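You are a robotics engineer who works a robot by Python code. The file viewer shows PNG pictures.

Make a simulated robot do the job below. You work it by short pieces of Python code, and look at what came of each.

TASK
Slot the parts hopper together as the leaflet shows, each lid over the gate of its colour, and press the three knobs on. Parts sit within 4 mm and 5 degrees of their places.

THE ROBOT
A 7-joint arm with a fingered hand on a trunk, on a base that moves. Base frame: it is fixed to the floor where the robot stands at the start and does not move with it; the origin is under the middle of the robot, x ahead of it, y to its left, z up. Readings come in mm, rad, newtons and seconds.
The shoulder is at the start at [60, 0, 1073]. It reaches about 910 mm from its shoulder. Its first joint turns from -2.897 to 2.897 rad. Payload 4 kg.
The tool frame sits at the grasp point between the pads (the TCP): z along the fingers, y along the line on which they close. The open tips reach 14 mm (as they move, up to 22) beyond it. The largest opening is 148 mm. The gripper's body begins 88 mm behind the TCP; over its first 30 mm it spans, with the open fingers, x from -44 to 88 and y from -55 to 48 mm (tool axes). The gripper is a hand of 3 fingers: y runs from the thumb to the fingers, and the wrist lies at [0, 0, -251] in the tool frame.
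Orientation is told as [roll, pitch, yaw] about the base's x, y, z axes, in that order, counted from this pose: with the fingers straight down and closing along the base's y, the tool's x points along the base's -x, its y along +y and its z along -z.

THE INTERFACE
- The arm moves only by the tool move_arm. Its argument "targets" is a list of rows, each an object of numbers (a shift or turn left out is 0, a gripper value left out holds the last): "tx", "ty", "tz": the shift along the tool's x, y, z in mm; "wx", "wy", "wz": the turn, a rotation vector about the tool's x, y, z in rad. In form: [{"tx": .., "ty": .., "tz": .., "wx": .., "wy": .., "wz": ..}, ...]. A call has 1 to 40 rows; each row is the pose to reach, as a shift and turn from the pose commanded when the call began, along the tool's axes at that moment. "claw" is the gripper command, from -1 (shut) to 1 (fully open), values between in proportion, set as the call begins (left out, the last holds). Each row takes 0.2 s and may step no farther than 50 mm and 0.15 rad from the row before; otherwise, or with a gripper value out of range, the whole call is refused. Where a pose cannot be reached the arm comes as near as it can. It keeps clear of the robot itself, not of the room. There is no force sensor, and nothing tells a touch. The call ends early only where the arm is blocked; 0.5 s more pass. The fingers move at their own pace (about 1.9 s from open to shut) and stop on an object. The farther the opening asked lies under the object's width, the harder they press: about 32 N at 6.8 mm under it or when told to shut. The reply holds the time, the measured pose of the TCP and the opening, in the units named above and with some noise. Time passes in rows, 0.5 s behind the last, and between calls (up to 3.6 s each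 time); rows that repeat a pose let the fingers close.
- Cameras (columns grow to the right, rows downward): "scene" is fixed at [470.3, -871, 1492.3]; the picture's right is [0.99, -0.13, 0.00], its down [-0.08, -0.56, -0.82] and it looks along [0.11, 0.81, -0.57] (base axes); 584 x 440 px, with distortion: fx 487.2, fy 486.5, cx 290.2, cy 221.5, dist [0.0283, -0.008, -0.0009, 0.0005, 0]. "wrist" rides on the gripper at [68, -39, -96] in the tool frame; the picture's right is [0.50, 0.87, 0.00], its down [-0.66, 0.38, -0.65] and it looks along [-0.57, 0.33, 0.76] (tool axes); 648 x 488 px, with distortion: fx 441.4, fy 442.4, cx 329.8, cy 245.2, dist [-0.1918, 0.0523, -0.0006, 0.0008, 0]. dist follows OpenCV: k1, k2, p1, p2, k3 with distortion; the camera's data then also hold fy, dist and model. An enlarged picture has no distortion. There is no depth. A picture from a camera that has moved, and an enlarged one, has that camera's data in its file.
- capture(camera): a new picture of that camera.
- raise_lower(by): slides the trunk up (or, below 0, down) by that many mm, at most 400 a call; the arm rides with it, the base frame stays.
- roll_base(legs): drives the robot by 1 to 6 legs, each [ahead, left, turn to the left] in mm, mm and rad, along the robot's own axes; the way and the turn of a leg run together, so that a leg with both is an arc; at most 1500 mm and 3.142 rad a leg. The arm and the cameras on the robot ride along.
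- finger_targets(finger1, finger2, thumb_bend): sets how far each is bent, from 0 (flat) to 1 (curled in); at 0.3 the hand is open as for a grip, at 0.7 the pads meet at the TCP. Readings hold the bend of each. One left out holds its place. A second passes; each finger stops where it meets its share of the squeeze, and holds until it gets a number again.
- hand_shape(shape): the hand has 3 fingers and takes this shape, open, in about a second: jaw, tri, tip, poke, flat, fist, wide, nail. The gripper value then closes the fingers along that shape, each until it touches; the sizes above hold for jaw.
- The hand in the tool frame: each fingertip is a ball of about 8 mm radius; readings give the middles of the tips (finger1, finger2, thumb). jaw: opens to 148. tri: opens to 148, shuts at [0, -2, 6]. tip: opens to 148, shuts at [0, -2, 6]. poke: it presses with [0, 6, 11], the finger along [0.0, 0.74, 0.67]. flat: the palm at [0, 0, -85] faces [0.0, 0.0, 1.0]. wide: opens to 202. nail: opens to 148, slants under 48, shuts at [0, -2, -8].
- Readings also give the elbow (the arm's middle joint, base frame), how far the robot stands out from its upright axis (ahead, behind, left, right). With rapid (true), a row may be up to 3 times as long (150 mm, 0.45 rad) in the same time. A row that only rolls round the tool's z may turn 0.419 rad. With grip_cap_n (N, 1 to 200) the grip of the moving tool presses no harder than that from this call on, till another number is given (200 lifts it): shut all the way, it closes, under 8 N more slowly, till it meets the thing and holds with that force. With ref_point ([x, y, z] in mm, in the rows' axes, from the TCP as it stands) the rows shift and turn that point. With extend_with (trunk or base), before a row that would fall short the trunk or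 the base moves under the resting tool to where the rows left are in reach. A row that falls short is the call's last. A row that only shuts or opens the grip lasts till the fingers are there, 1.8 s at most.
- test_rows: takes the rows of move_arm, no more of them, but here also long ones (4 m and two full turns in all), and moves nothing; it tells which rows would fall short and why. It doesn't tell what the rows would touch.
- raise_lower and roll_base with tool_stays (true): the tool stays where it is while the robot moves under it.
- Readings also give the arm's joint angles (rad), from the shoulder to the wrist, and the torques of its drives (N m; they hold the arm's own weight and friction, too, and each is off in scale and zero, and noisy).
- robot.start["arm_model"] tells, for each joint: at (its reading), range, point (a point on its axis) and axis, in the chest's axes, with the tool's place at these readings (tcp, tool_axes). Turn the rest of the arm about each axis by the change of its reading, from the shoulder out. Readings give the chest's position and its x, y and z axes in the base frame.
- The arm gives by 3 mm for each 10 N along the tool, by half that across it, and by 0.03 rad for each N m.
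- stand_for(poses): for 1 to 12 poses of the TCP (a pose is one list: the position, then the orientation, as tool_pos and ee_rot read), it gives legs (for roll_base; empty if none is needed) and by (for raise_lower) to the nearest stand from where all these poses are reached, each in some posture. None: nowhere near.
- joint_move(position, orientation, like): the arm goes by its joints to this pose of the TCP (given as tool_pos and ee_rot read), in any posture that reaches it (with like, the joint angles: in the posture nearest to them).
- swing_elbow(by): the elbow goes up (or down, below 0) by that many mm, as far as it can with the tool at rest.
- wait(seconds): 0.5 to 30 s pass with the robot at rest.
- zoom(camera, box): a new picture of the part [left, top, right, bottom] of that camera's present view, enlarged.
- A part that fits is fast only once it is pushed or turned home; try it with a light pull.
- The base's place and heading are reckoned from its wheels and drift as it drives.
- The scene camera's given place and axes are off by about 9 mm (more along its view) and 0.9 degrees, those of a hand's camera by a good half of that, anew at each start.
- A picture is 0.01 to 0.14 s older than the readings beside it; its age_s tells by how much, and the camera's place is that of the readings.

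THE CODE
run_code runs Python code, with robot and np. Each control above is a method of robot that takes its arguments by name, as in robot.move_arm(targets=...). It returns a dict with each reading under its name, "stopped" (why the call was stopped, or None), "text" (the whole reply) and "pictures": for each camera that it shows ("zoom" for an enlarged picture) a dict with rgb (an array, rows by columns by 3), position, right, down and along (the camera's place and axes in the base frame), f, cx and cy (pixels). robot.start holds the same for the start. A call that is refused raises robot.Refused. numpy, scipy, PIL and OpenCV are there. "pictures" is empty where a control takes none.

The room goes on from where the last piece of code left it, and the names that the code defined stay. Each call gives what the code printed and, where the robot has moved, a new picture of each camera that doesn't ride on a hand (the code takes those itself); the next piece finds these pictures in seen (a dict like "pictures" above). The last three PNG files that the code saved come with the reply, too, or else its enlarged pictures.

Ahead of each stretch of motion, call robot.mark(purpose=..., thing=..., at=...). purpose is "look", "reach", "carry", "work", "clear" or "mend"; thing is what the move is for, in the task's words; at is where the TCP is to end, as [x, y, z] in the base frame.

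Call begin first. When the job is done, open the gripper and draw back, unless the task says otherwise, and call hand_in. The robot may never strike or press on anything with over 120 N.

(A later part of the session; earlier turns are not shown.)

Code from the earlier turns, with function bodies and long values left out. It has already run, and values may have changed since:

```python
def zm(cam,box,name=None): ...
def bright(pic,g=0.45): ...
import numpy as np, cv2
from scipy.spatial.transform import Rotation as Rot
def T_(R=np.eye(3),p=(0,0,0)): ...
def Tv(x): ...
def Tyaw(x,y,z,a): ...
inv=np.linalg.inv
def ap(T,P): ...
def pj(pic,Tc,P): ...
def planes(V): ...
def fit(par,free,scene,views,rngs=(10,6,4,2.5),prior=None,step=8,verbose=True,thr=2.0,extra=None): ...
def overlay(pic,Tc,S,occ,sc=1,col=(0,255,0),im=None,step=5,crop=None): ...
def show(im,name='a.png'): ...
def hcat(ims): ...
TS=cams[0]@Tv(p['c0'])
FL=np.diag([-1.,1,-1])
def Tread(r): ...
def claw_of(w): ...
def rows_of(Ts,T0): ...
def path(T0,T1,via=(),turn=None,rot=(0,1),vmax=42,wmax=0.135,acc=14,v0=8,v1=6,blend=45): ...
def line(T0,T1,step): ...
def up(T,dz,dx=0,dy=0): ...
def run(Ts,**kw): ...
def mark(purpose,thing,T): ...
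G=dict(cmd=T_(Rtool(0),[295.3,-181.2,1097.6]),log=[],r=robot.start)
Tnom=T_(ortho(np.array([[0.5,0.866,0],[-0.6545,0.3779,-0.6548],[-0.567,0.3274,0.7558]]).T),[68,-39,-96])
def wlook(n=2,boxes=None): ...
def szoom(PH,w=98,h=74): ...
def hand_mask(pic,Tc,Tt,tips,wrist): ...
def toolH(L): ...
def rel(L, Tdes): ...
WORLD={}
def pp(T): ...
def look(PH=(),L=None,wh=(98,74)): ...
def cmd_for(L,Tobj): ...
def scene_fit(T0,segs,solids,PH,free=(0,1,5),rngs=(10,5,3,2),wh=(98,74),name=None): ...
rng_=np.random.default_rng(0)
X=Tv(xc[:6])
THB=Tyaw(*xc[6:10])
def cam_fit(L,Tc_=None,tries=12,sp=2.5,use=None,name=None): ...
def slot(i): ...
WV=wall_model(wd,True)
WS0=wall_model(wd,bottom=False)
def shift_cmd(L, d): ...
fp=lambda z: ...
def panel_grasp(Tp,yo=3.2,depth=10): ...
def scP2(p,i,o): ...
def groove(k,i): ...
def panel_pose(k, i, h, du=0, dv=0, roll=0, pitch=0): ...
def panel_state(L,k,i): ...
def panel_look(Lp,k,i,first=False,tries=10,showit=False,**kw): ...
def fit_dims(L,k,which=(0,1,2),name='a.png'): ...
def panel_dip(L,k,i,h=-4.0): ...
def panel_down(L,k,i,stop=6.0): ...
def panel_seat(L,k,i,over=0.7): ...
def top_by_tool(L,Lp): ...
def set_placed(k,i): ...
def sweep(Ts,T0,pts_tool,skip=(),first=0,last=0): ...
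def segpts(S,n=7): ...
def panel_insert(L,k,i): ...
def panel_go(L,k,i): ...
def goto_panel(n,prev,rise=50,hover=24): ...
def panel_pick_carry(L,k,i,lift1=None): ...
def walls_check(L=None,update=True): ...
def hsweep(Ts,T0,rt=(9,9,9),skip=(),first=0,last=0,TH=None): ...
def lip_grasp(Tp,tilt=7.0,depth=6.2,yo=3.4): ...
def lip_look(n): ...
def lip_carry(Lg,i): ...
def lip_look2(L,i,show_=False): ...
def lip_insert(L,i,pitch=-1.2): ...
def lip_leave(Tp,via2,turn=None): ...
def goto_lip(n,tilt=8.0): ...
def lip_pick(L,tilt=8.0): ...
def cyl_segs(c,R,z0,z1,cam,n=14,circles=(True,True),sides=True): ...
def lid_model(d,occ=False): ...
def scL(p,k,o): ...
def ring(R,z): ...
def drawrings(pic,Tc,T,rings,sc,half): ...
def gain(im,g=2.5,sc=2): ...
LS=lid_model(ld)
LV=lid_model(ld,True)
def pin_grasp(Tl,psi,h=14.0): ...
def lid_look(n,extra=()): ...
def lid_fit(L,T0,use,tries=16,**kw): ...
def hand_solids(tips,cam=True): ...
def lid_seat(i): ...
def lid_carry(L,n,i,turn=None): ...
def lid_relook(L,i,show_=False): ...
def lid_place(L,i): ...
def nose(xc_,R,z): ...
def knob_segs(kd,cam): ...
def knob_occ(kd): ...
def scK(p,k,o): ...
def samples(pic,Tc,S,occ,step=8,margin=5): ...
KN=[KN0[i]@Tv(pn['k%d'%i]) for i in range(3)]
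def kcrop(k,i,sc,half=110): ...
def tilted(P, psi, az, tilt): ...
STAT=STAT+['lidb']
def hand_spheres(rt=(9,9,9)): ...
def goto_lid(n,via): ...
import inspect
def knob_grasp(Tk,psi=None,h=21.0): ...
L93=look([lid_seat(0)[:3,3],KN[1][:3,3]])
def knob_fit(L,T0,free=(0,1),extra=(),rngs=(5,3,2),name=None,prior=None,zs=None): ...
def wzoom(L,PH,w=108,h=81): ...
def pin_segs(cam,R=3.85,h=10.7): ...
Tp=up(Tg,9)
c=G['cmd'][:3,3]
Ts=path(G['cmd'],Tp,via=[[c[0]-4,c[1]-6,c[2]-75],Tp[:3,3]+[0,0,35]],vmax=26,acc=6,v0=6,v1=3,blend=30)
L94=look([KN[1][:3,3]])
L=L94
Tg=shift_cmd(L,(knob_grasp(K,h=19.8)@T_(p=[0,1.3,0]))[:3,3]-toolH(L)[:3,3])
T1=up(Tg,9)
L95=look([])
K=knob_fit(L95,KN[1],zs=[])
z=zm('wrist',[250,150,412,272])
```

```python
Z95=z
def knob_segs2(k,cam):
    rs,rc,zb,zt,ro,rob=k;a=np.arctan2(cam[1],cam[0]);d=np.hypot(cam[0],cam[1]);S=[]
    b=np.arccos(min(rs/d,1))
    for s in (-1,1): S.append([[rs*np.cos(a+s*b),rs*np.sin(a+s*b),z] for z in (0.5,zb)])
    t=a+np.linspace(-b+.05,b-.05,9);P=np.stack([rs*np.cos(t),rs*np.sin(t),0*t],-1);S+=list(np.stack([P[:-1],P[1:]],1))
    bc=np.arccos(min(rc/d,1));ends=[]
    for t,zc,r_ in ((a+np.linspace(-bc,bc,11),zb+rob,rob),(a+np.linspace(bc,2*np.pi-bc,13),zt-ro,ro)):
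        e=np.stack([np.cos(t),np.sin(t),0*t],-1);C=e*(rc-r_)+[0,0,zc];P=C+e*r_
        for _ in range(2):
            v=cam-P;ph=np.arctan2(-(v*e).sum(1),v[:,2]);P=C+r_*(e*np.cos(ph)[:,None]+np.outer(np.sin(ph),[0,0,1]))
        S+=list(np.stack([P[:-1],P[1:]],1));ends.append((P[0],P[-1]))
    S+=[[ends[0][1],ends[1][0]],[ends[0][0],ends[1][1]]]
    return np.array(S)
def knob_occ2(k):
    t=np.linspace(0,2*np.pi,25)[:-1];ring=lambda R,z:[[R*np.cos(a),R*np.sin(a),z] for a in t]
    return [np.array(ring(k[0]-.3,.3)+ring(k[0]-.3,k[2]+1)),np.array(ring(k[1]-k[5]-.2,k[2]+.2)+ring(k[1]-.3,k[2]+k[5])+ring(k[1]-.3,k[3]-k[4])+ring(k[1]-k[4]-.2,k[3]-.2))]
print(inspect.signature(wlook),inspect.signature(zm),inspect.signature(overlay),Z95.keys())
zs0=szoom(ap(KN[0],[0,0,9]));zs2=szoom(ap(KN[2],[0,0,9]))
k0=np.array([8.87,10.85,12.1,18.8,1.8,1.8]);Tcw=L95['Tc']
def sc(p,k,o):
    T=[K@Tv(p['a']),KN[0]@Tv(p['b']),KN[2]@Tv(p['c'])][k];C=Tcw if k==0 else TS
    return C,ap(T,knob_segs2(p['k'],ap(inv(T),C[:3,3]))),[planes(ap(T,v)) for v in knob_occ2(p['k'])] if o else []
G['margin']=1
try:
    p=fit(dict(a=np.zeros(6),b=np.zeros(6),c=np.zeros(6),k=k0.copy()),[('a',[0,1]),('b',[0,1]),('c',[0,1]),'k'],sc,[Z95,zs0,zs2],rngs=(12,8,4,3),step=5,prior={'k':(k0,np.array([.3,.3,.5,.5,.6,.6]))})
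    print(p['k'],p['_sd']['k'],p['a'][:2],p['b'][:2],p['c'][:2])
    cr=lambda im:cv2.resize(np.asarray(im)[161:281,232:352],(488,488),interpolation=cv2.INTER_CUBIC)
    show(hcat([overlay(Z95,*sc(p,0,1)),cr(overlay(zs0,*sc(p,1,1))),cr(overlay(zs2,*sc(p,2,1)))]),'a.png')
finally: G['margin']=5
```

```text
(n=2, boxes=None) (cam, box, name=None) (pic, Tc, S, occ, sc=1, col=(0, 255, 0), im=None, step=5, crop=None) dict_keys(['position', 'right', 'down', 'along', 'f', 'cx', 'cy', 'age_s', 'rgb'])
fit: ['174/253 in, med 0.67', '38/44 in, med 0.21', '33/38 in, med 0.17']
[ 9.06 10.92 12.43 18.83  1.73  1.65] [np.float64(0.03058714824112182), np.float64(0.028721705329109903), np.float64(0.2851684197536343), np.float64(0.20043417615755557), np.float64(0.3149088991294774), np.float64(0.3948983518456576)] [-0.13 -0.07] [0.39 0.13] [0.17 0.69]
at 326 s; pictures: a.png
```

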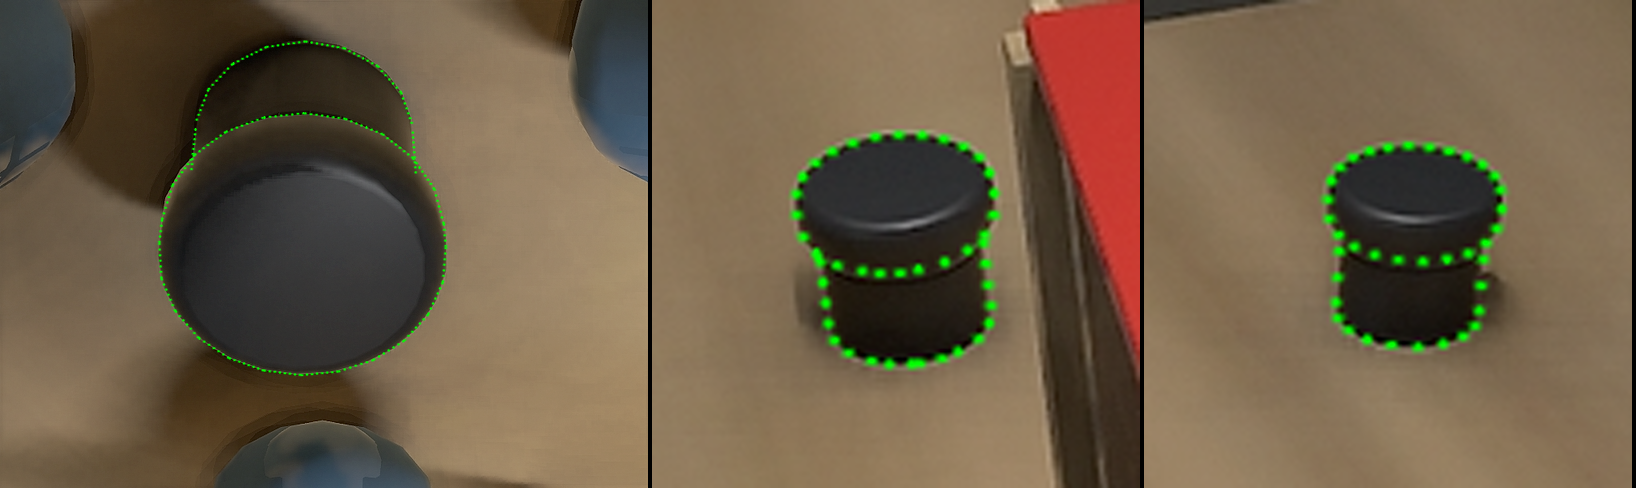

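```python
KD=p['k'].copy();K1=K@Tv(p['a']);KN[0]=KN[0]@Tv(p['b']);KN[2]=KN[2]@Tv(p['c'])
WB=[250,140,412,262]
def knob_fit2(L,T0,free=(0,1,2,3,4),name='a.png',sp=(1.5,1.5,1.5,.04,.04,1),tries=6,scene=True,keep=False):
    """knob in the hopper frame from a wrist close-up and a scene close-up, with L['Tc'] known"""
    if not keep or 'kz' not in L:
        z=zm('wrist',WB);hand_mask(z,Tnom@X,np.eye(4),L['r']['fingertips'],True);pics=[z]
        if scene:
            s=szoom(ap(T0,[0,0,6]));hand_mask(s,TS,toolH(L),L['r']['fingertips'],False);pics.append(s)
        L['kz']=pics
    pics=L['kz'];OO=sum([WORLD[n]['O'] for n in WORLD],[]);M=T_(p=[0,0,15.])
    def sc(p,k,o):
        T=T0@M@Tv(p['o'])@inv(M);C=L['Tc'] if k==0 else TS
        return C,ap(T,knob_segs2(KD,ap(inv(T),C[:3,3]))),((OO if k else [])+[planes(ap(T,v)) for v in knob_occ2(KD)] if o else [])
    G['margin']=1;res=[]
    try:
        for i in range(tries):
            x=np.zeros(6);x[list(free)]=(rng_.normal(size=6)*np.array(sp)*.5*(i>0))[list(free)]
            p=fit(dict(o=x),[('o',list(free))],sc,pics,rngs=((20,12,6,3),(10,6,3))[i%2],step=5,prior={'o':(0,np.array(sp)*2)},verbose=False)
            res.append((sum(np.exp(-0.5*(o[2]/1.0)**2).sum() for o in p['_obs']),p))
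        s_,p=max(res,key=lambda a:a[0]);T=T0@M@Tv(p['o'])@inv(M);L['To']=T
        print('knob',pp(T),'scores',sorted([int(a[0]) for a in res])[::-1],[len(o[0]) for o in p['_obs']],'sd',np.round(p['_sd']['o'],3))
        print('   in tool',pp(inv(toolH(L))@T@T_(FL)),np.array(L['r']['fingertips']).ravel())
        if name:
            ims=[np.asarray(overlay(pics[0],*sc(p,0,1)))]
            if len(pics)>1: ims.append(cv2.resize(np.asarray(overlay(pics[1],*sc(p,1,1)))[131:311,202:382],(488,488),interpolation=cv2.INTER_CUBIC))
            show(hcat(ims),name)
    finally: G['margin']=5
    return T
T=up(G['cmd'],1.7)
mark('reach','knob',T)
run([T],claw=-1)
mark('carry','knob',up(T,30))
run([T,T]+path(T,up(T,26),vmax=10,acc=4,v0=3,v1=6))
L96=look([]);cam_fit(L96,tries=10,sp=1.0,name='b.png')
T0=L96['Tc']@inv(L95['Tc'])@up(K1,-1.7)
knob_fit2(L96,T0)
```

```text
t 326.4 tcp [541.1 156.2 822.1] m-c [-0.07 -2.27  1.55] grip 31.9 chest 1147.0 tq2,4 -13.26 -2.55
t 328.0 tcp [541.7 157.4 845.9] m-c [ 0.53 -1.07 -0.65] grip 18.0 chest 1147.0 tq2,4 -12.57 -3.05
cam fit scores [331, 330, 326, 320, 320, 320, 319, 295] of 358 corr [ 0.23 -0.14  0.  ] [ 0.32 -0.13 -0.13] sd [0.28 0.51 0.16]
knob [114.34 175.94   2.75] rpy [2.97 0.24 0.  ] scores [42, 36, 33, 17, 17, 11] [46, 10] sd [0.11 0.05 0.17 0.01 0.  ]
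   in tool [-1.91  2.8  20.36] rpy [ -2.75   0.65 162.53] [ 14.2   8.6   5.2 -15.7   9.5   5.    0.3 -13.3   4.5]
at 328 s; pictures: scene, b.png, a.png
```

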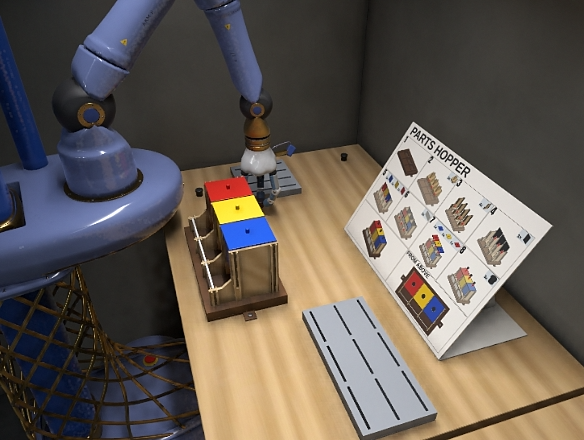

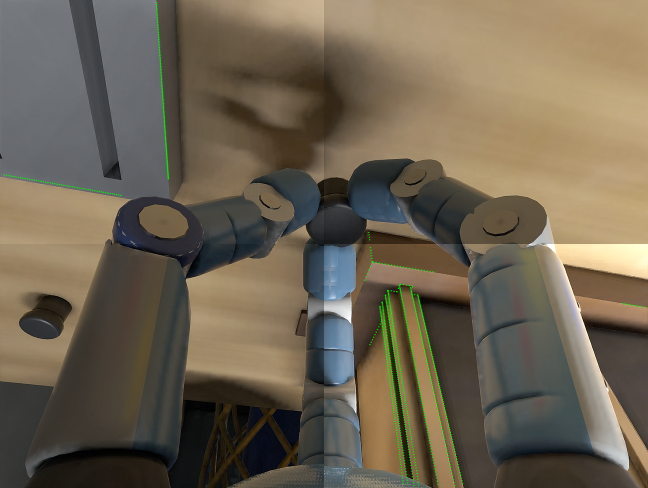

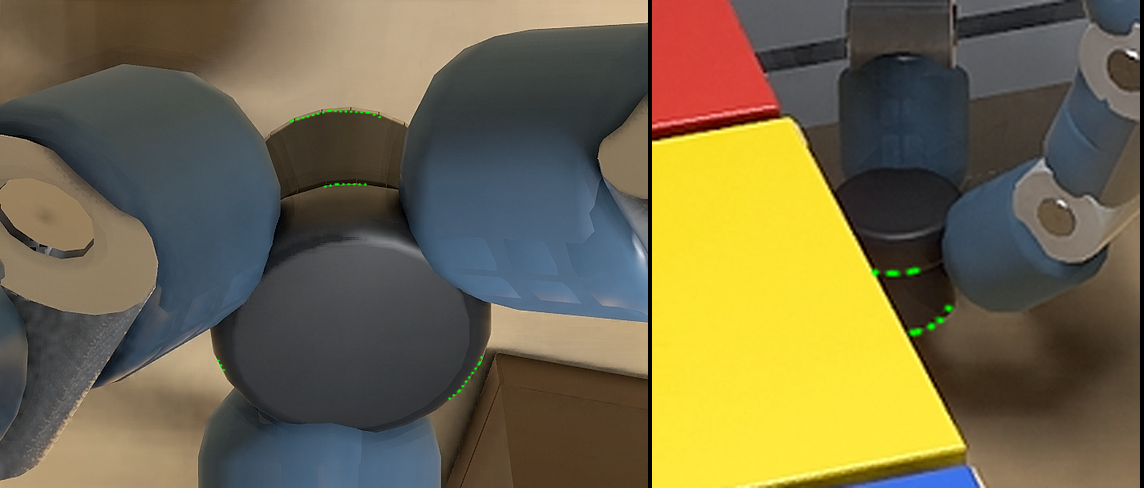

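```python
from scipy import ndimage as ndi
def pad_mask(z,far_pt=None,grow=5):
    """mask of the blue pads, but for the far one behind the knob"""
    im=cv2.GaussianBlur(z['rgb'].astype(np.float32),(0,0),1.2);m=(im[...,2]-im[...,0])/(im[...,2]+8)>0.24
    m=ndi.binary_opening(m,iterations=2);return m
z=L96['kz'][0];m=pad_mask(z);s=L96['kz'][1];m2=pad_mask(s)
a=z['rgb'].copy();a[m]=(a[m]*.5+[120,0,0]).astype(np.uint8);b=s['rgb'].copy();b[m2]=(b[m2]*.5+[120,0,0]).astype(np.uint8)
show(hcat([a,cv2.resize(b[131:311,202:382],(488,488),interpolation=cv2.INTER_CUBIC)]),'a.png')
```

```text
at 328 s; pictures: a.png
```

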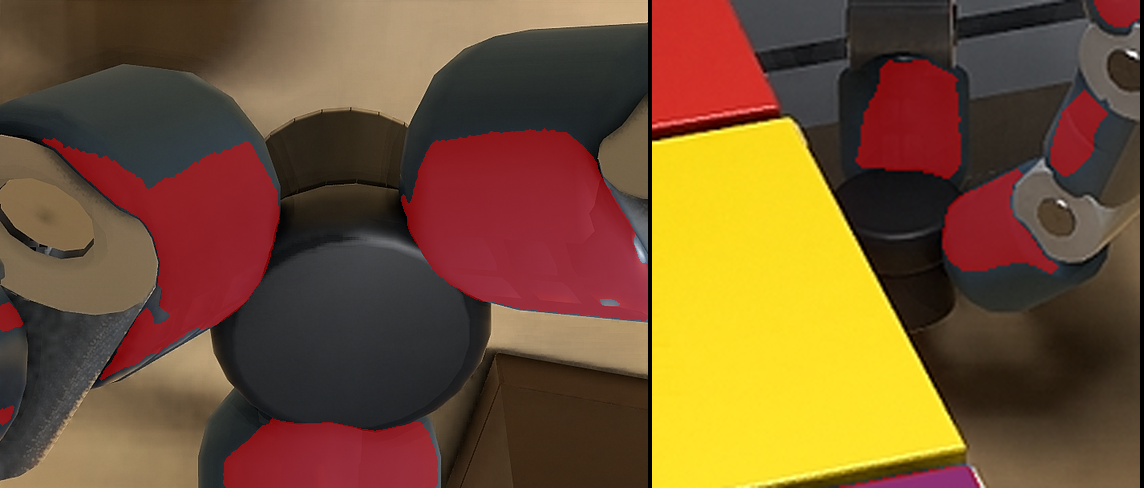

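```python
def pad_mask(z,grow=4):
    im=cv2.GaussianBlur(z['rgb'].astype(np.float32),(0,0),1.5);g=(im[...,1]-im[...,0])/(im[...,1]+8)
    m=ndi.binary_opening(g>0.085,iterations=3);lab,n=ndi.label(m);sz=ndi.sum(m,lab,range(1,n+1));m=np.isin(lab,1+np.nonzero(sz>600)[0])
    return ndi.binary_dilation(m,iterations=grow)
def knob_fit2(L,T0,free=(0,1,2,3,4),name='a.png',sp=(1.5,1.5,1.5,.04,.04,1),tries=6,scene=True,keep=False):
    """knob in the hopper frame from a wrist close-up and a scene close-up, with L['Tc'] known"""
    if not keep or 'kz' not in L: L['kz']=[zm('wrist',WB)]+([szoom(ap(T0,[0,0,6]))] if scene else [])
    pics=L['kz'];OO=sum([WORLD[n]['O'] for n in WORLD],[]);M=T_(p=[0,0,15.])
    pics[0]['mask']=pad_mask(pics[0]);far=pics[0]['mask'].copy()
    if len(pics)>1:
        s=pics[1];Tt=toolH(L);m=np.zeros(s['rgb'].shape[:2],np.uint8);c=ap(T0,[0,0,15])
        for t in L['r']['fingertips']:
            P=ap(Tt,np.array(t,float))
            if np.linalg.norm(P-TS[:3,3])<np.linalg.norm(c-TS[:3,3]):
                q=pj(s,TS,P[None])[0];cv2.circle(m,(int(q[0]),int(q[1])),int(s['f']*9.5/np.linalg.norm(P-TS[:3,3])),1,-1)
        s['mask']=m>0
    def sc(p,k,o):
        T=T0@M@Tv(p['o'])@inv(M);C=L['Tc'] if k==0 else TS
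        return C,ap(T,knob_segs2(KD,ap(inv(T),C[:3,3]))),((OO if k else [])+[planes(ap(T,v)) for v in knob_occ2(KD)] if o else [])
    G['margin']=1;res=[]
    try:
        for i in range(tries):
            x=np.zeros(6);x[list(free)]=(rng_.normal(size=6)*np.array(sp)*.5*(i>0))[list(free)]
            p=fit(dict(o=x),[('o',list(free))],sc,pics,rngs=((20,12,6,3),(10,6,3))[i%2],step=4,prior={'o':(0,np.array(sp)*2)},verbose=False)
            res.append((sum(np.exp(-0.5*(o[2]/1.0)**2).sum() for o in p['_obs']),p))
        s_,p=max(res,key=lambda a:a[0]);T=T0@M@Tv(p['o'])@inv(M);L['To']=T
        print('knob',pp(T),'scores',sorted([int(a[0]) for a in res])[::-1],[len(o[0]) for o in p['_obs']],'sd',[round(float(v),3) for v in p['_sd']['o']])
        print('   in tool',pp(inv(toolH(L))@T@T_(FL)),np.array(L['r']['fingertips']).ravel())
        if name:
            ims=[np.asarray(overlay(pics[0],*sc(p,0,1)))]
            if len(pics)>1: ims.append(cv2.resize(np.asarray(overlay(pics[1],*sc(p,1,1)))[131:311,202:382],(488,488),interpolation=cv2.INTER_CUBIC))
            show(hcat(ims),name)
    finally: G['margin']=5
    return T
knob_fit2(L96,Tyaw(114.5,176,2.7,0),keep=True,tries=12)
a=z['rgb'].copy();m=z['mask'];a[m]=(a[m]*.5+[120,0,0]).astype(np.uint8);show(a,'b.png')
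```

```text
knob [114.58 175.55   2.92] rpy [ 1.13 -0.27 -0.  ] scores [119, 118, 117, 117, 117, 117, 81, 78, 78, 76, 68, 46] [125, 27] sd [0.059, 0.024, 0.085, 0.004, 0.002]
   in tool [-1.57  3.1  20.18] rpy [ -0.92   0.14 162.54] [ 14.2   8.6   5.2 -15.7   9.5   5.    0.3 -13.3   4.5]
at 328 s; pictures: a.png, b.png
```

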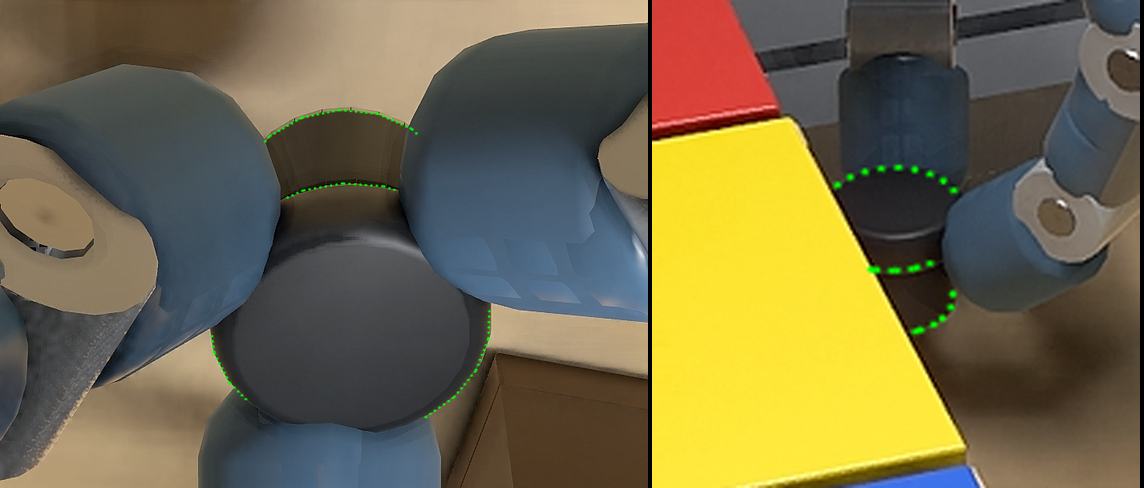

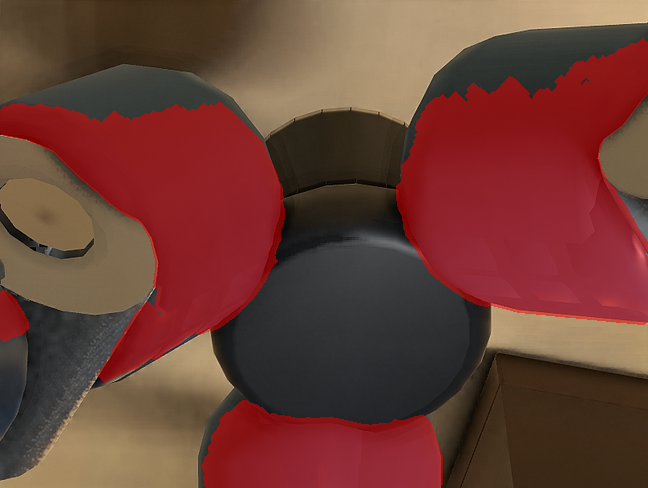

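```python
def pin_T(n,h=0): return Tyaw(*(ap(WORLD['lid'+n]['T'],[0,0,0])+[0,0,h]),0)
def knob_cmd(L,n,h,lev=True):
    """commanded pose that puts the held knob's foot h over lid n, upright, heading kept"""
    To=L['To'];R=Rot.align_vectors([[0,0,1.]],[To[:3,2]])[0].as_matrix()@To[:3,:3] if lev else To[:3,:3]
    return cmd_for(L,T_(R,pin_T(n,h)[:3,3]))
L=L96;Tpre=knob_cmd(L,'r',15.5);c=G['cmd'][:3,3];zt=Tpre[2,3]+16
Ts=path(G['cmd'],Tpre,via=[[c[0]+4,c[1]+5,zt-10],[Tpre[0,3],Tpre[1,3],zt]],rot=(.1,.85),vmax=34,acc=8,v0=8,v1=3,blend=40)
kp=ap(inv(toolH(L))@L['To'],np.concatenate(knob_occ2(KD)))
assert sweep(Ts,G['cmd'],kp,last=15)>6 and hsweep(Ts,G['cmd'],rt=(17,)*3)>8
tx=robot.test_rows(targets=rows_of(Ts,G['cmd']))['text'];assert tx.startswith('every row'),tx
mark('carry','knob',up(Tpre,-6));run(Ts)
def knob_look(Lp,n,name='a.png',use=None,cname=None):
    L=look([]);cam_fit(L,tries=8,sp=1.0,use=STAT if use is None else use,name=cname)
    knob_fit2(L,L['Tc']@inv(Lp['Tc'])@Lp['To'],name=name,tries=8,sp=(1.,1.,1.,.03,.03,1))
    D=L['To'][:3,3]-pin_T(n)[:3,3];print('   foot to seat',D,'tilt',np.degrees(L['To'][:2,2]));return L,D
L97,D=knob_look(L96,'r',cname='b.png')
```

```text
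clearance [('lidr', 18.8), ('base', 23.4), ('s0', 25.1)]
   hand clearance [('lidr', 13.2), ('s0', 16.1), ('s1', 25.2)]
t 330.8 tcp [466.6  52.2 986.9] m-c [-1.97 -0.88  1.28] grip 18.1 chest 1146.9 tq2,4 -6.05 -4.55
cam fit scores [407, 407, 262, 252, 212, 187, 164, 142] of 485 corr [ 0.66 -1.95 -0.37] [ 0.07 -0.09 -0.1 ] sd [0.12 0.09 0.07]
knob [ 22.45  85.83 142.47] rpy [ 1.5  -0.41  0.03] scores [137, 137, 136, 135, 132, 126, 125, 111] [124, 43] sd [0.051, 0.024, 0.071, 0.003, 0.002]
   in tool [-1.09  3.16 19.78] rpy [ -2.38  -0.7  162.56] [ 14.2   8.6   5.2 -15.7   9.5   5.    0.3 -11.6   3.2]
   foot to seat [ 0.78 -0.07 16.64] tilt [-0.41 -1.5 ]
at 331 s; pictures: scene, b.png, a.png
```

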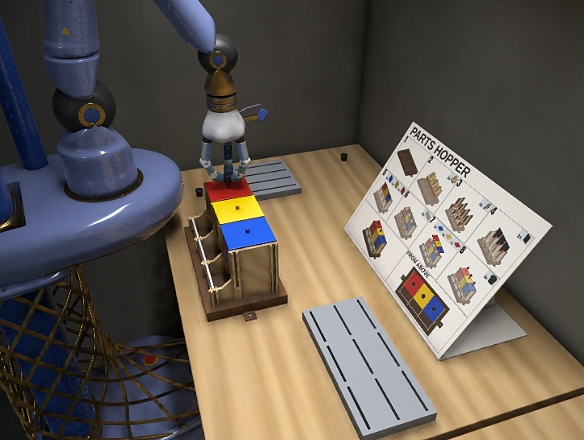

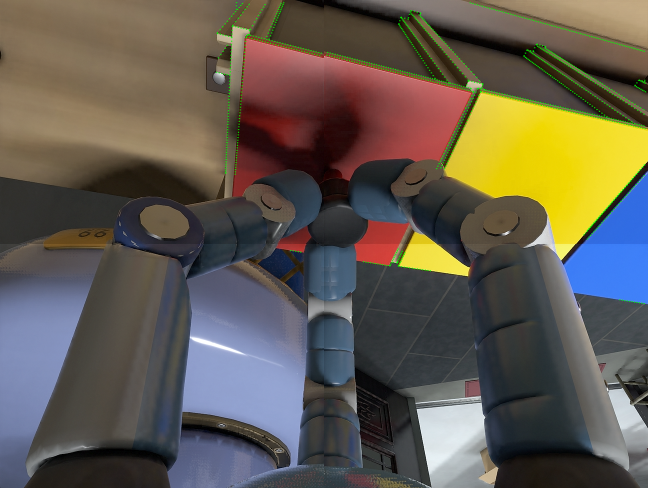

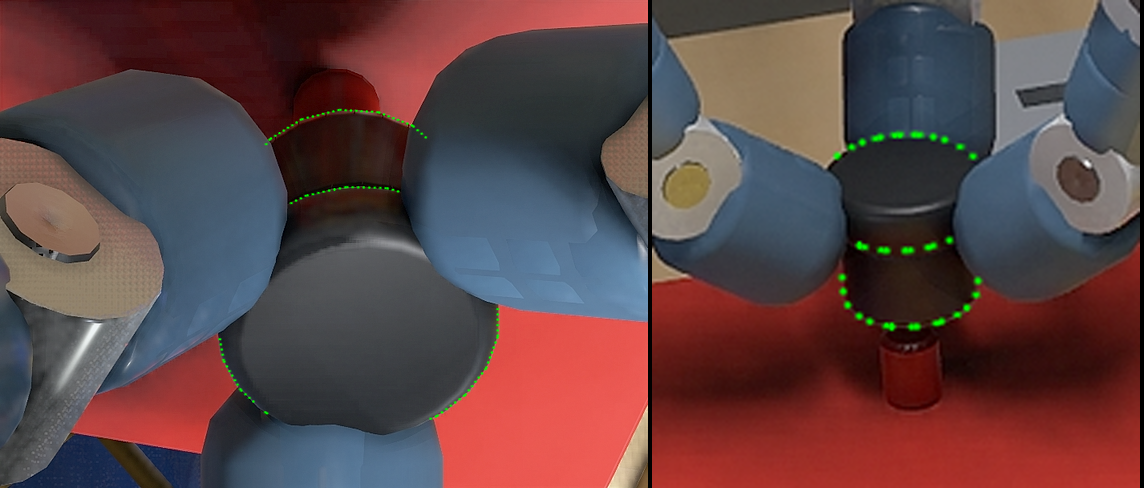

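```python
T=knob_cmd(L97,'r',12.2);print(pp(inv(G['cmd'])@T))
run(line(G['cmd'],T,2.0))
L98,D=knob_look(L97,'r')
```

```text
[-0.79 -0.44  4.53] rpy [-1.55  0.06  0.  ]
t 331.7 tcp [465.4  52.4 982.7] m-c [-2.42 -1.13  1.61] grip 18.1 chest 1146.9 tq2,4 -5.93 -4.31
cam fit scores [414, 280, 276, 270, 248, 204, 204, 187] of 505 corr [ 1.15 -1.41 -0.49] [ 0.01 -0.16 -0.04] sd [0.11 0.08 0.06]
knob [ 21.66  86.09 138.55] rpy [ 0.22  0.   -0.08] scores [132, 131, 131, 131, 131, 130, 129, 120] [122, 43] sd [0.054, 0.026, 0.075, 0.004, 0.002]
   in tool [-1.14  3.18 19.87] rpy [ -2.48  -0.69 162.56] [ 14.2   8.6   5.2 -15.7   9.5   5.    0.3 -11.6   3.2]
   foot to seat [-0.01  0.19 12.72] tilt [ 0.   -0.22]
at 332 s; pictures: scene, a.png
```

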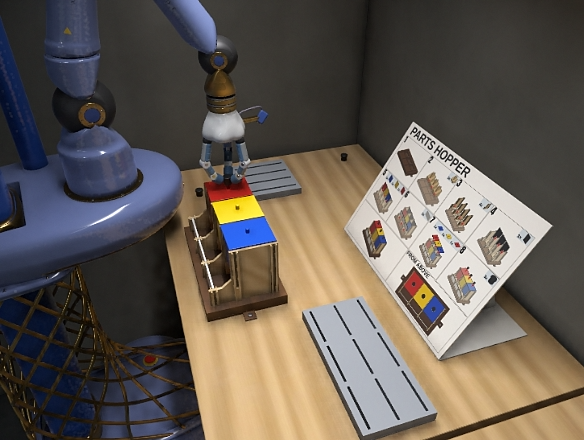

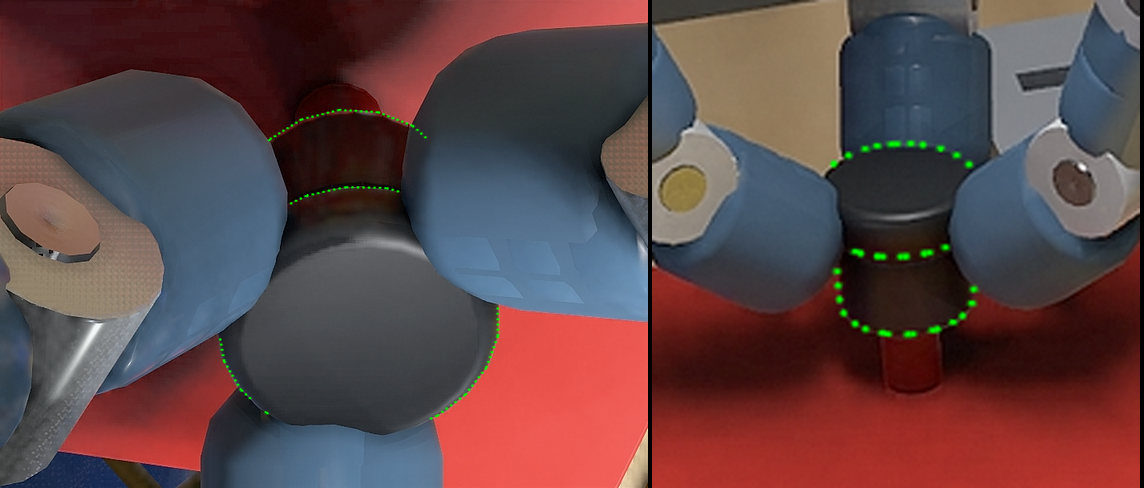

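```python
T=shift_cmd(L98,[-D[0],-D[1]*.8,4.0-D[2]])
mark('work','knob',up(T,-4))
run(line(G['cmd'],T,1.8))
L99,D=knob_look(L98,'r')
print(L99['r']['joint torques'] if 'joint torques' in L99['r'] else [k for k in L99['r']])
```

```text
t 333.0 tcp [466.8  53.7 973.4] m-c [-1.05  0.31  1.03] grip 18.0 chest 1146.9 tq2,4 -6.55 -4.09
cam fit scores [384, 384, 383, 380, 361, 345, 263, 241] of 481 corr [ 0.72 -1.03  1.71] [ 0.07 -0.07 -0.17] sd [0.1  0.08 0.06]
knob [ 22.07  86.12 129.46] rpy [-0.79  0.04  0.03] scores [132, 132, 132, 132, 132, 131, 126, 122] [129, 41] sd [0.059, 0.025, 0.079, 0.004, 0.002]
   in tool [-0.94  3.26 19.67] rpy [ -1.47  -0.66 162.56] [ 14.2   8.6   5.2 -15.7   9.5   5.    0.3 -11.6   3.2]
   foot to seat [0.4  0.22 3.64] tilt [0.04 0.79]
[0.47, -6.55, -0.41, -4.09, -0.05, -0.08, 0.04]
at 333 s; pictures: scene, a.png
```

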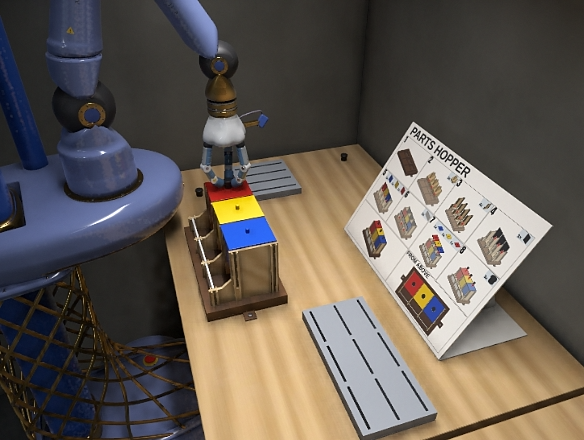

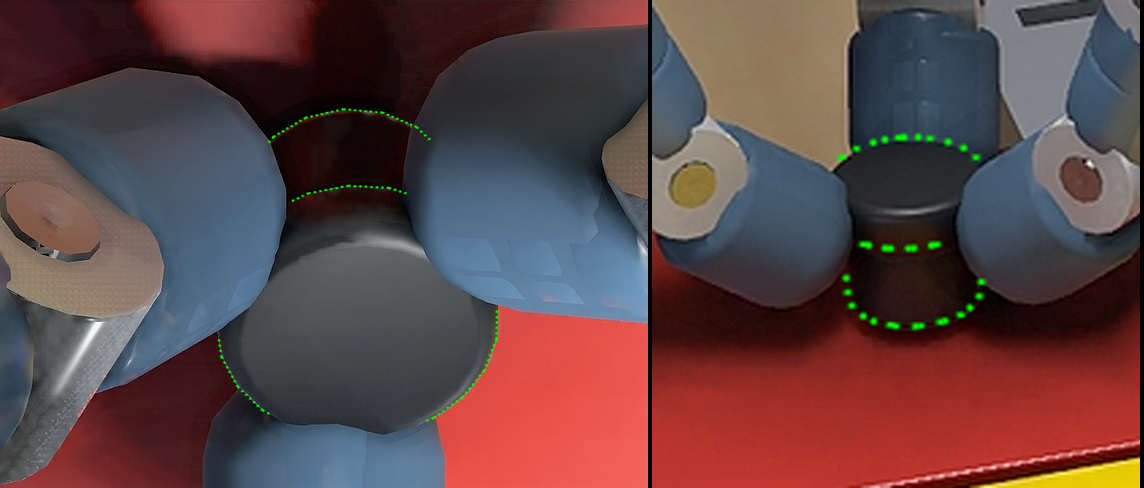

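```python
T=shift_cmd(L99,[-D[0]*.6,-D[1]*.6,-6.0-D[2]])
mark('work','knob',up(T,6))
run(line(G['cmd'],T,2.0))
L100,D=knob_look(L99,'r')
print(L100['r']['joint torques'],'give',(inv(THB)@L100['cmd'])[2,3]-toolH(L100)[2,3]-((inv(THB)@L99['cmd'])[2,3]-toolH(L99)[2,3]))
```

```text
t 334.5 tcp [466.5  53.3 967.1] m-c [-1.14  0.08  4.37] grip 18.5 chest 1146.9 tq2,4 -3.48 -2.47
cam fit scores [367, 364, 356, 351, 271, 250, 234, 184] of 490 corr [ 0.05 -1.21  0.65] [ 0.09 -0.13 -0.24] sd [0.1  0.07 0.06]
knob [ 21.8   86.05 126.37] rpy [ 0.06 -0.45  0.11] scores [121, 120, 119, 119, 119, 77, 67, 42] [118, 40] sd [0.053, 0.029, 0.077, 0.004, 0.003]
   in tool [-0.91  3.62 17.16] rpy [ -2.42  -1.01 162.57] [ 14.2   8.6   5.2 -14.7   9.8   4.   -0.2 -11.    3.7]
   foot to seat [0.14 0.15 0.54] tilt [-0.45 -0.06]
[0.75, -3.48, -0.28, -2.47, 0.1, -0.5, 0.0] give -4.016682384558834
at 334 s; pictures: scene, a.png
```

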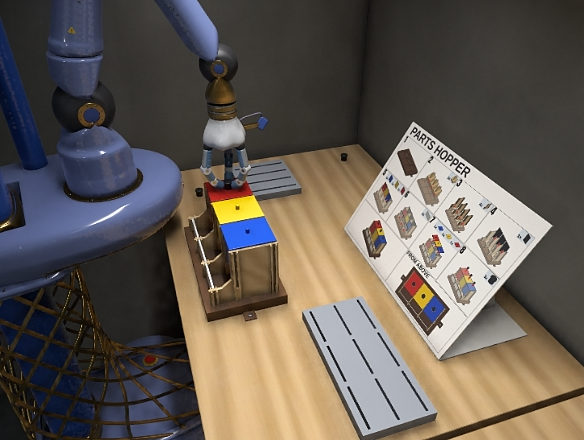

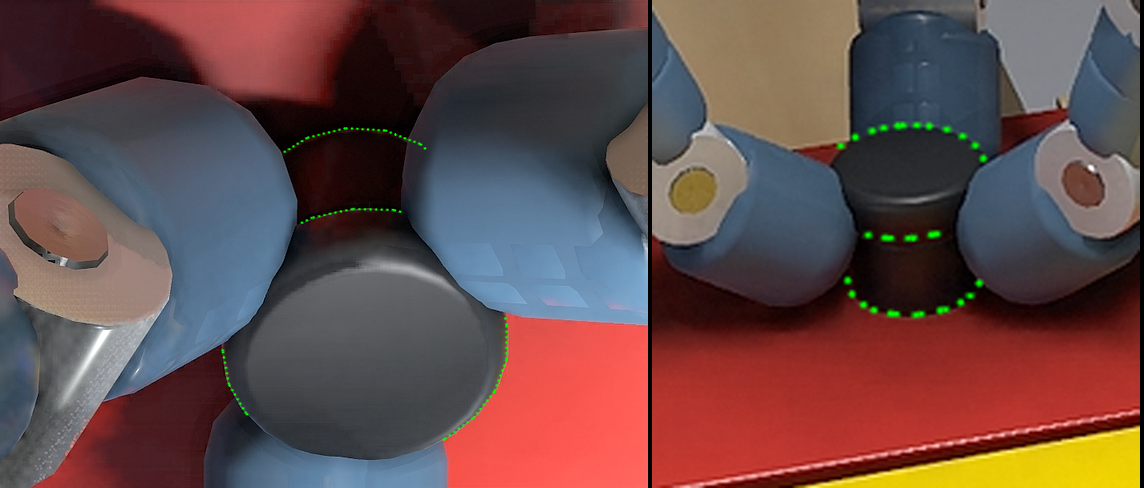

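```python
T=shift_cmd(L100,[0,0,-6.0])
run(line(G['cmd'],T,2.0))
L101,D=knob_look(L100,'r')
give=lambda La,Lb:(inv(THB)@Lb['cmd'])[2,3]-toolH(Lb)[2,3]-((inv(THB)@La['cmd'])[2,3]-toolH(La)[2,3])
print(L101['r']['joint torques'],'give',give(L101,L99))
```

```text
t 335.6 tcp [466.   53.2 965.3] m-c [-1.64 -0.02  8.57] grip 0.0 chest 1148.6 tq2,4 -0.6 0.02
cam fit scores [242, 241, 240, 240, 239, 239, 153, 125] of 312 corr [-0.12  0.49  0.24] [ 0.28 -0.1  -0.  ] sd [0.18 0.11 0.17]
knob [ 26.17  86.59 123.08] rpy [-6.76 -4.94  0.14] scores [61, 44, 43, 41, 37, 27, 24, 22] [53, 49] sd [0.075, 0.044, 0.09, 0.005, 0.009]
   in tool [ 4.06  2.37 17.06] rpy [  4.47  -5.08 162.5 ] [ 9.4 -0.9  5.  -6.1  4.   4.5 -0.5 -3.2  5. ]
   foot to seat [ 4.5   0.69 -2.75] tilt [-4.92  6.73]
[1.03, -0.6, -1.54, 0.02, -0.39, -0.34, 0.1] give 6.640372446144937
at 336 s; pictures: scene, a.png
```

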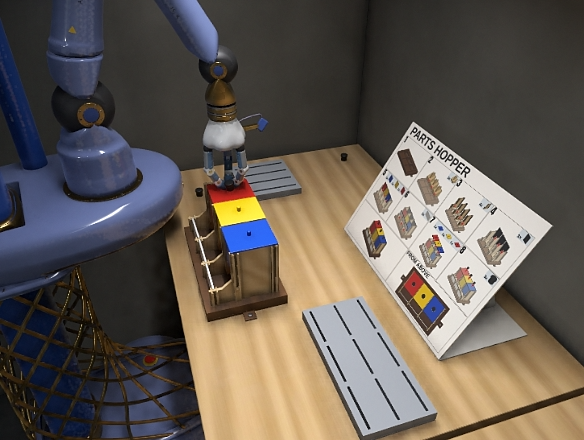

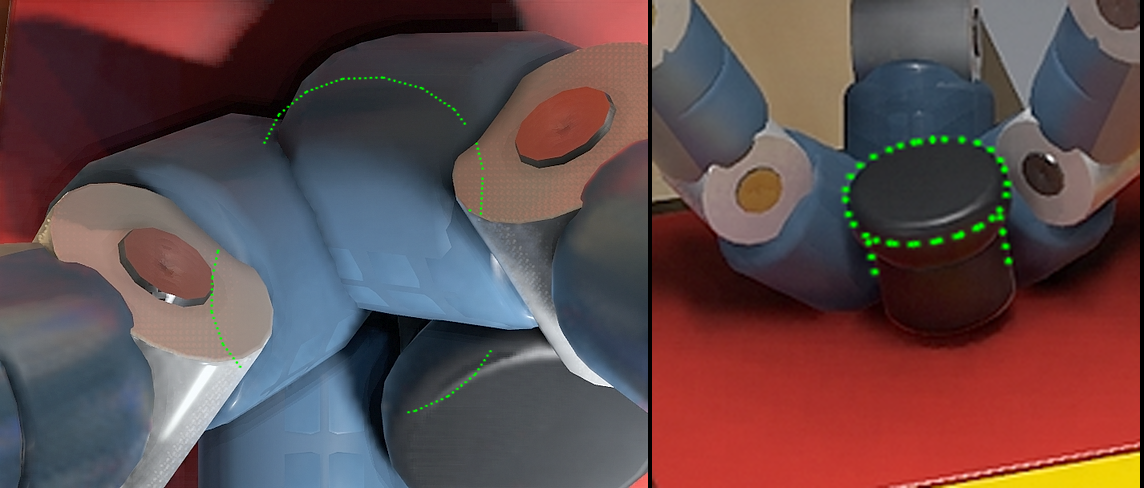

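```python
a=zm('scene',[180,160,310,258]);b=zm('scene',[180,225,310,323]);w=robot.capture(camera='wrist')['pictures']['wrist']
show(hcat([a['rgb'],b['rgb']]),'a.png');show(w['rgb'],'b.png')
print(L101['r']['text'][:700])
```

```text
clock: 335.6
tool_pos: [466.0, 53.2, 965.3]
ee_rot: [0.044, 0.003, 3.025]
grip_width: 0.0
shape: jaw
bend: [0.7, 0.7, 0.7]
fingertips: [[9.4, -0.9, 5.0], [-6.1, 4.0, 4.5], [-0.5, -3.2, 5.0]]
joint angles: [-0.075, 0.117, -0.428, 2.527, 0.012, 0.51, 1.682]
joint torques: [1.03, -0.6, -1.54, 0.02, -0.39, -0.34, 0.1]
elbow: [277.6, 77.2, 1480.4]
joints allow a turn about the tool's z of: [2.443, -4.887]
trunk travel left (down, up): [-583.0, 7.0]
robot x, y, heading: [154.9, 42.2, 0.352]
stands out: [412.0, 350.0, 323.0, 286.0]
chest position: [148.9, 40.5, 1148.6]
chest axes: [[0.938, 0.3466, 0.0009], [-0.3466, 0.938, -0.0007], [-0.0011, 0.0004, 1.0]]
at 336 s; pictures: a.png, b.png
```

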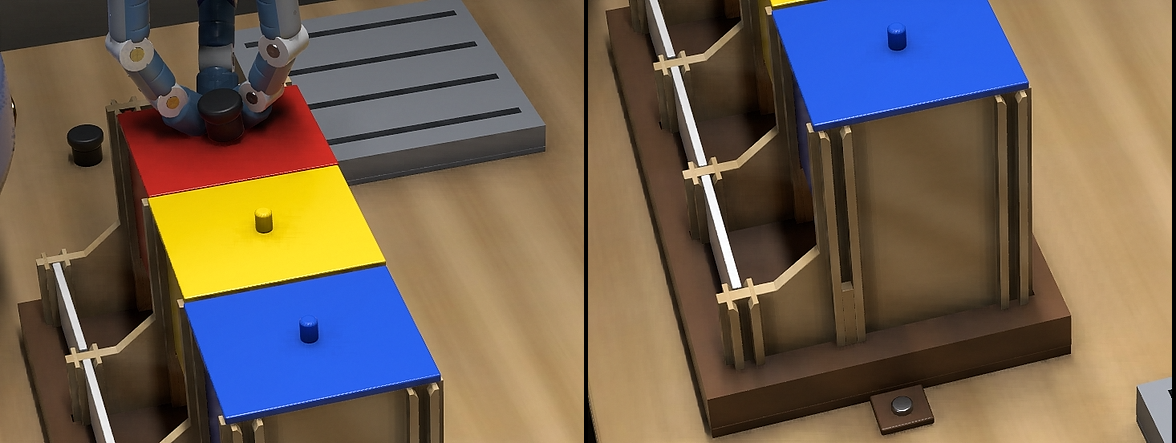

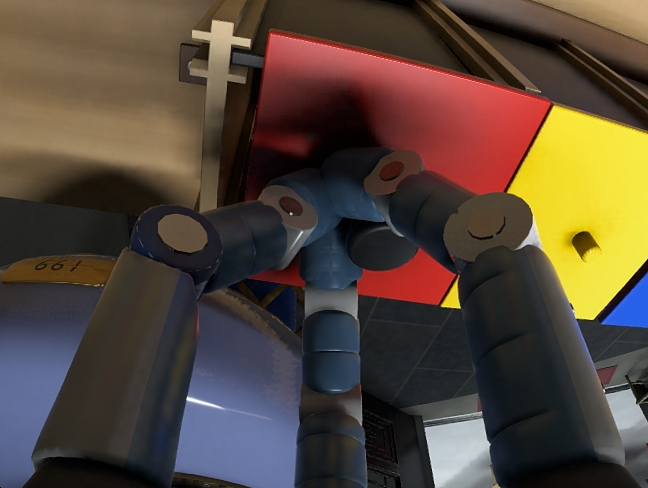

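```python
cam_fit(L101,tries=14,sp=1.5,use=['base','s0','pb0','rampA','rampB','rampC'],name='b.png')
print('tool',pp(toolH(L101)@T_(FL)),' before',pp(toolH(L100)@T_(FL)))
NOW={}
for n,dv in (('b',-7),('y',-8),('r',-10)):
    o=WORLD.pop('lid'+n);best=None
    T=scene_fit(up(o['T'],0,0,dv),LS,LV,[o['T'][:3,3]],free=(0,1,3,4,5),rngs=(12,8,4,2))
    WORLD['lid'+n]=o;NOW[n]=T
z=szoom([22,0,120],150,113)
im=z['rgb']
for n in 'ryb': im=overlay(z,TS,ap(NOW[n],LS),[planes(ap(NOW[n],v)) for v in LV],im=np.asarray(im).copy())
show(im,'a.png')
```

```text
cam fit scores [91, 90, 89, 89, 88, 87, 86, 85] of 105 corr [ 0.11 -1.76  0.32] [-0.41 -0.21 -0.16] sd [0.34 0.3  0.6 ]
tool [ 23.43  90.85 139.42] rpy [  2.4   -0.13 162.47]  before [ 23.92  89.95 143.37] rpy [  2.42   0.17 162.65]
fit: ['110/162 in, med 0.07']
scene fit [ 22.36 -91.69 125.64] rpy [ 0.23 -0.27 -0.15] moved [0.38 1.52 0.  ]
fit: ['65/79 in, med 0.05']
scene fit [ 23.58  -7.08 125.61] rpy [ 0.7  -0.16 -0.03] moved [1.3  1.14 0.  ]
fit: ['42/48 in, med 0.16']
scene fit [ 24.17  76.75 125.83] rpy [ 1.55 -0.15  1.09] moved [2.5  0.87 0.  ]
at 336 s; pictures: b.png, a.png
```

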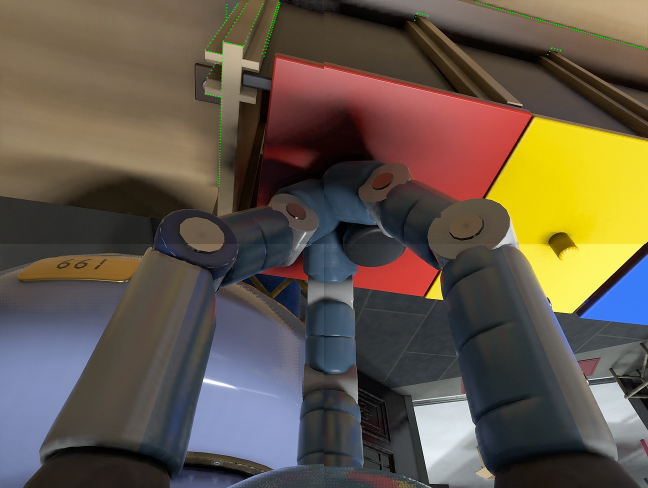

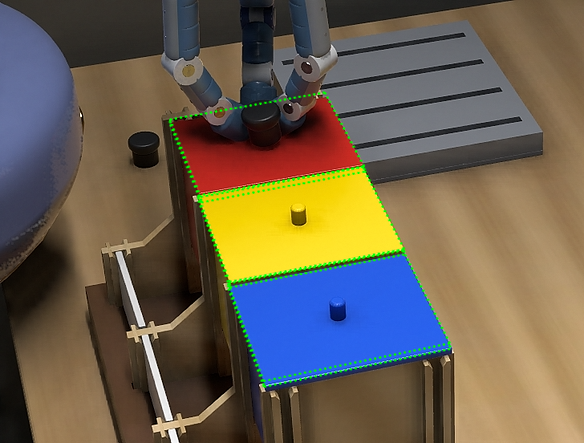

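```python
def struct_fit(L,init=None,name='a.png',cam=True,rngs=(8,5,3,2),tries=1,knobs=()):
    Tt=inv(THB)@Tread(G['r'])
    zs=[szoom(P) for P in ([20,70,115],[20,-15,115],[20,-100,115],[0,-125,45])]
    for z in zs: hand_mask(z,TS,Tt,G['r']['fingertips'],False)
    W0={i:slot(i) for i in range(4)};LN='ryb'
    OO=sum([WORLD[n]['O'] for n in WORLD if n[0]!='s' and n[:3]!='lid' and n[:2] not in ('pg','pb','pl')],[])
    SSb=np.concatenate([WORLD[n]['S'] for n in ('base','rampA','rampB','rampC')]);Tc=L['Tc'].copy();nz=len(zs);views=zs+L['tiles']
    def poses(p): return [W0[i]@Tv(p['w%d'%i]) for i in range(4)],[lid_seat(i)@Tv(p[n]) for i,n in enumerate(LN)]
    def sc(p,k,o):
        Tw,Tl=poses(p)
        S=np.concatenate([ap(T,WS0) for T in Tw]+[ap(T,LS) for T in Tl]+([SSb] if k>=nz else []))
        O=None
        if o:
            O=OO+[planes(ap(T,v)) for T in Tw for v in WV]+[planes(ap(T,v)) for T in Tl for v in LV]+sum([WORLD[n]['O'] for n in WORLD if n[:2] in ('pg','pb','pl')],[])
            O+=[planes(ap(Tl[LN.index(n)],v)) for n in knobs for v in knob_occ2(KD)]
        return (TS if k<nz else Tc@Tv(p['c'])),S,O
    p0={'c':np.zeros(6),**{'w%d'%i:np.zeros(6) for i in range(4)},**{n:np.zeros(6) for n in LN}}
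    if init: p0.update({k:np.array(v,float) for k,v in init.items()})
    pr={'c':(0,np.r_[1.5,1.5,1.5,.004,.004,.004]),**{'w%d'%i:(0,np.r_[.7,.7,.7,.1,.01,.01]) for i in range(4)},**{n:(0,np.r_[3,15,3,.05,.05,.05]) for n in LN}}
    p=fit(p0,['c']+['w%d'%i for i in range(4)]+list(LN),sc,views,rngs=rngs,step=7,prior=pr)
    Tw,Tl=poses(p)
    for i in range(4): print('   wall',i,pp(inv(W0[i])@Tw[i]))
    for i,n in enumerate(LN): print('   lid',n,pp(inv(lid_seat(i))@Tl[i]))
    print('   cam',p['c'][:3],np.degrees(p['c'][3:]))
    if name:
        ov=[np.asarray(overlay(v,*sc(p,k,1))) for k,v in enumerate(views)]
        show(np.vstack([np.hstack(ov[0:2]),np.hstack(ov[2:4])]),name)
        show(np.vstack([np.hstack(ov[nz:nz+2]),np.hstack(ov[nz+2:nz+4])]),'b.png')
    return p,Tw,Tl
print(pp(slot(1)),[z['rgb'].shape for z in L101['tiles']])
ini={'w1':[0,0,0,.07,0,0],'w2':[0,0,0,.06,0,0],'w3':[0,0,0,.05,0,0],'r':[2,-11,0,0,0,0],'y':[1,-8,0,0,0,0],'b':[.4,-6,0,0,0,0]}
p,Tw,Tl=struct_fit(L101,ini,rngs=(14,10,6,4,2),knobs='r')
```

```text
[ 0.05 43.02  0.  ] rpy [0. 0. 0.] [(488, 648, 3), (488, 648, 3), (488, 648, 3), (488, 648, 3)]
fit: ['493/582 in, med 0.15', '743/914 in, med 0.13', '807/949 in, med 0.16', '757/865 in, med 0.16', '236/284 in, med 0.29', '357/575 in, med 0.51', '0/7 in, med 1.15', '58/76 in, med 0.23']
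   wall 0 [-0.5   0.07  0.85] rpy [ 0.49  0.1  -0.55]
   wall 1 [0.4  0.79 1.64] rpy [ 3.98 -0.1   0.69]
   wall 2 [0.05 0.94 1.29] rpy [ 3.99 -0.18  0.08]
   wall 3 [-0.28  0.4   0.47] rpy [ 2.12 -0.05 -0.03]
   lid r [  2.06 -11.99   1.09] rpy [-0.92  0.04  0.24]
   lid y [ 1.24 -8.52  0.92] rpy [1.17 0.02 0.23]
   lid b [ 0.34 -5.03 -0.05] rpy [ 0.25 -0.26 -0.12]
   cam [ 3.05 -0.02 -0.49] [-0.1  -0.49 -0.17]
at 336 s; pictures: a.png, b.png
```

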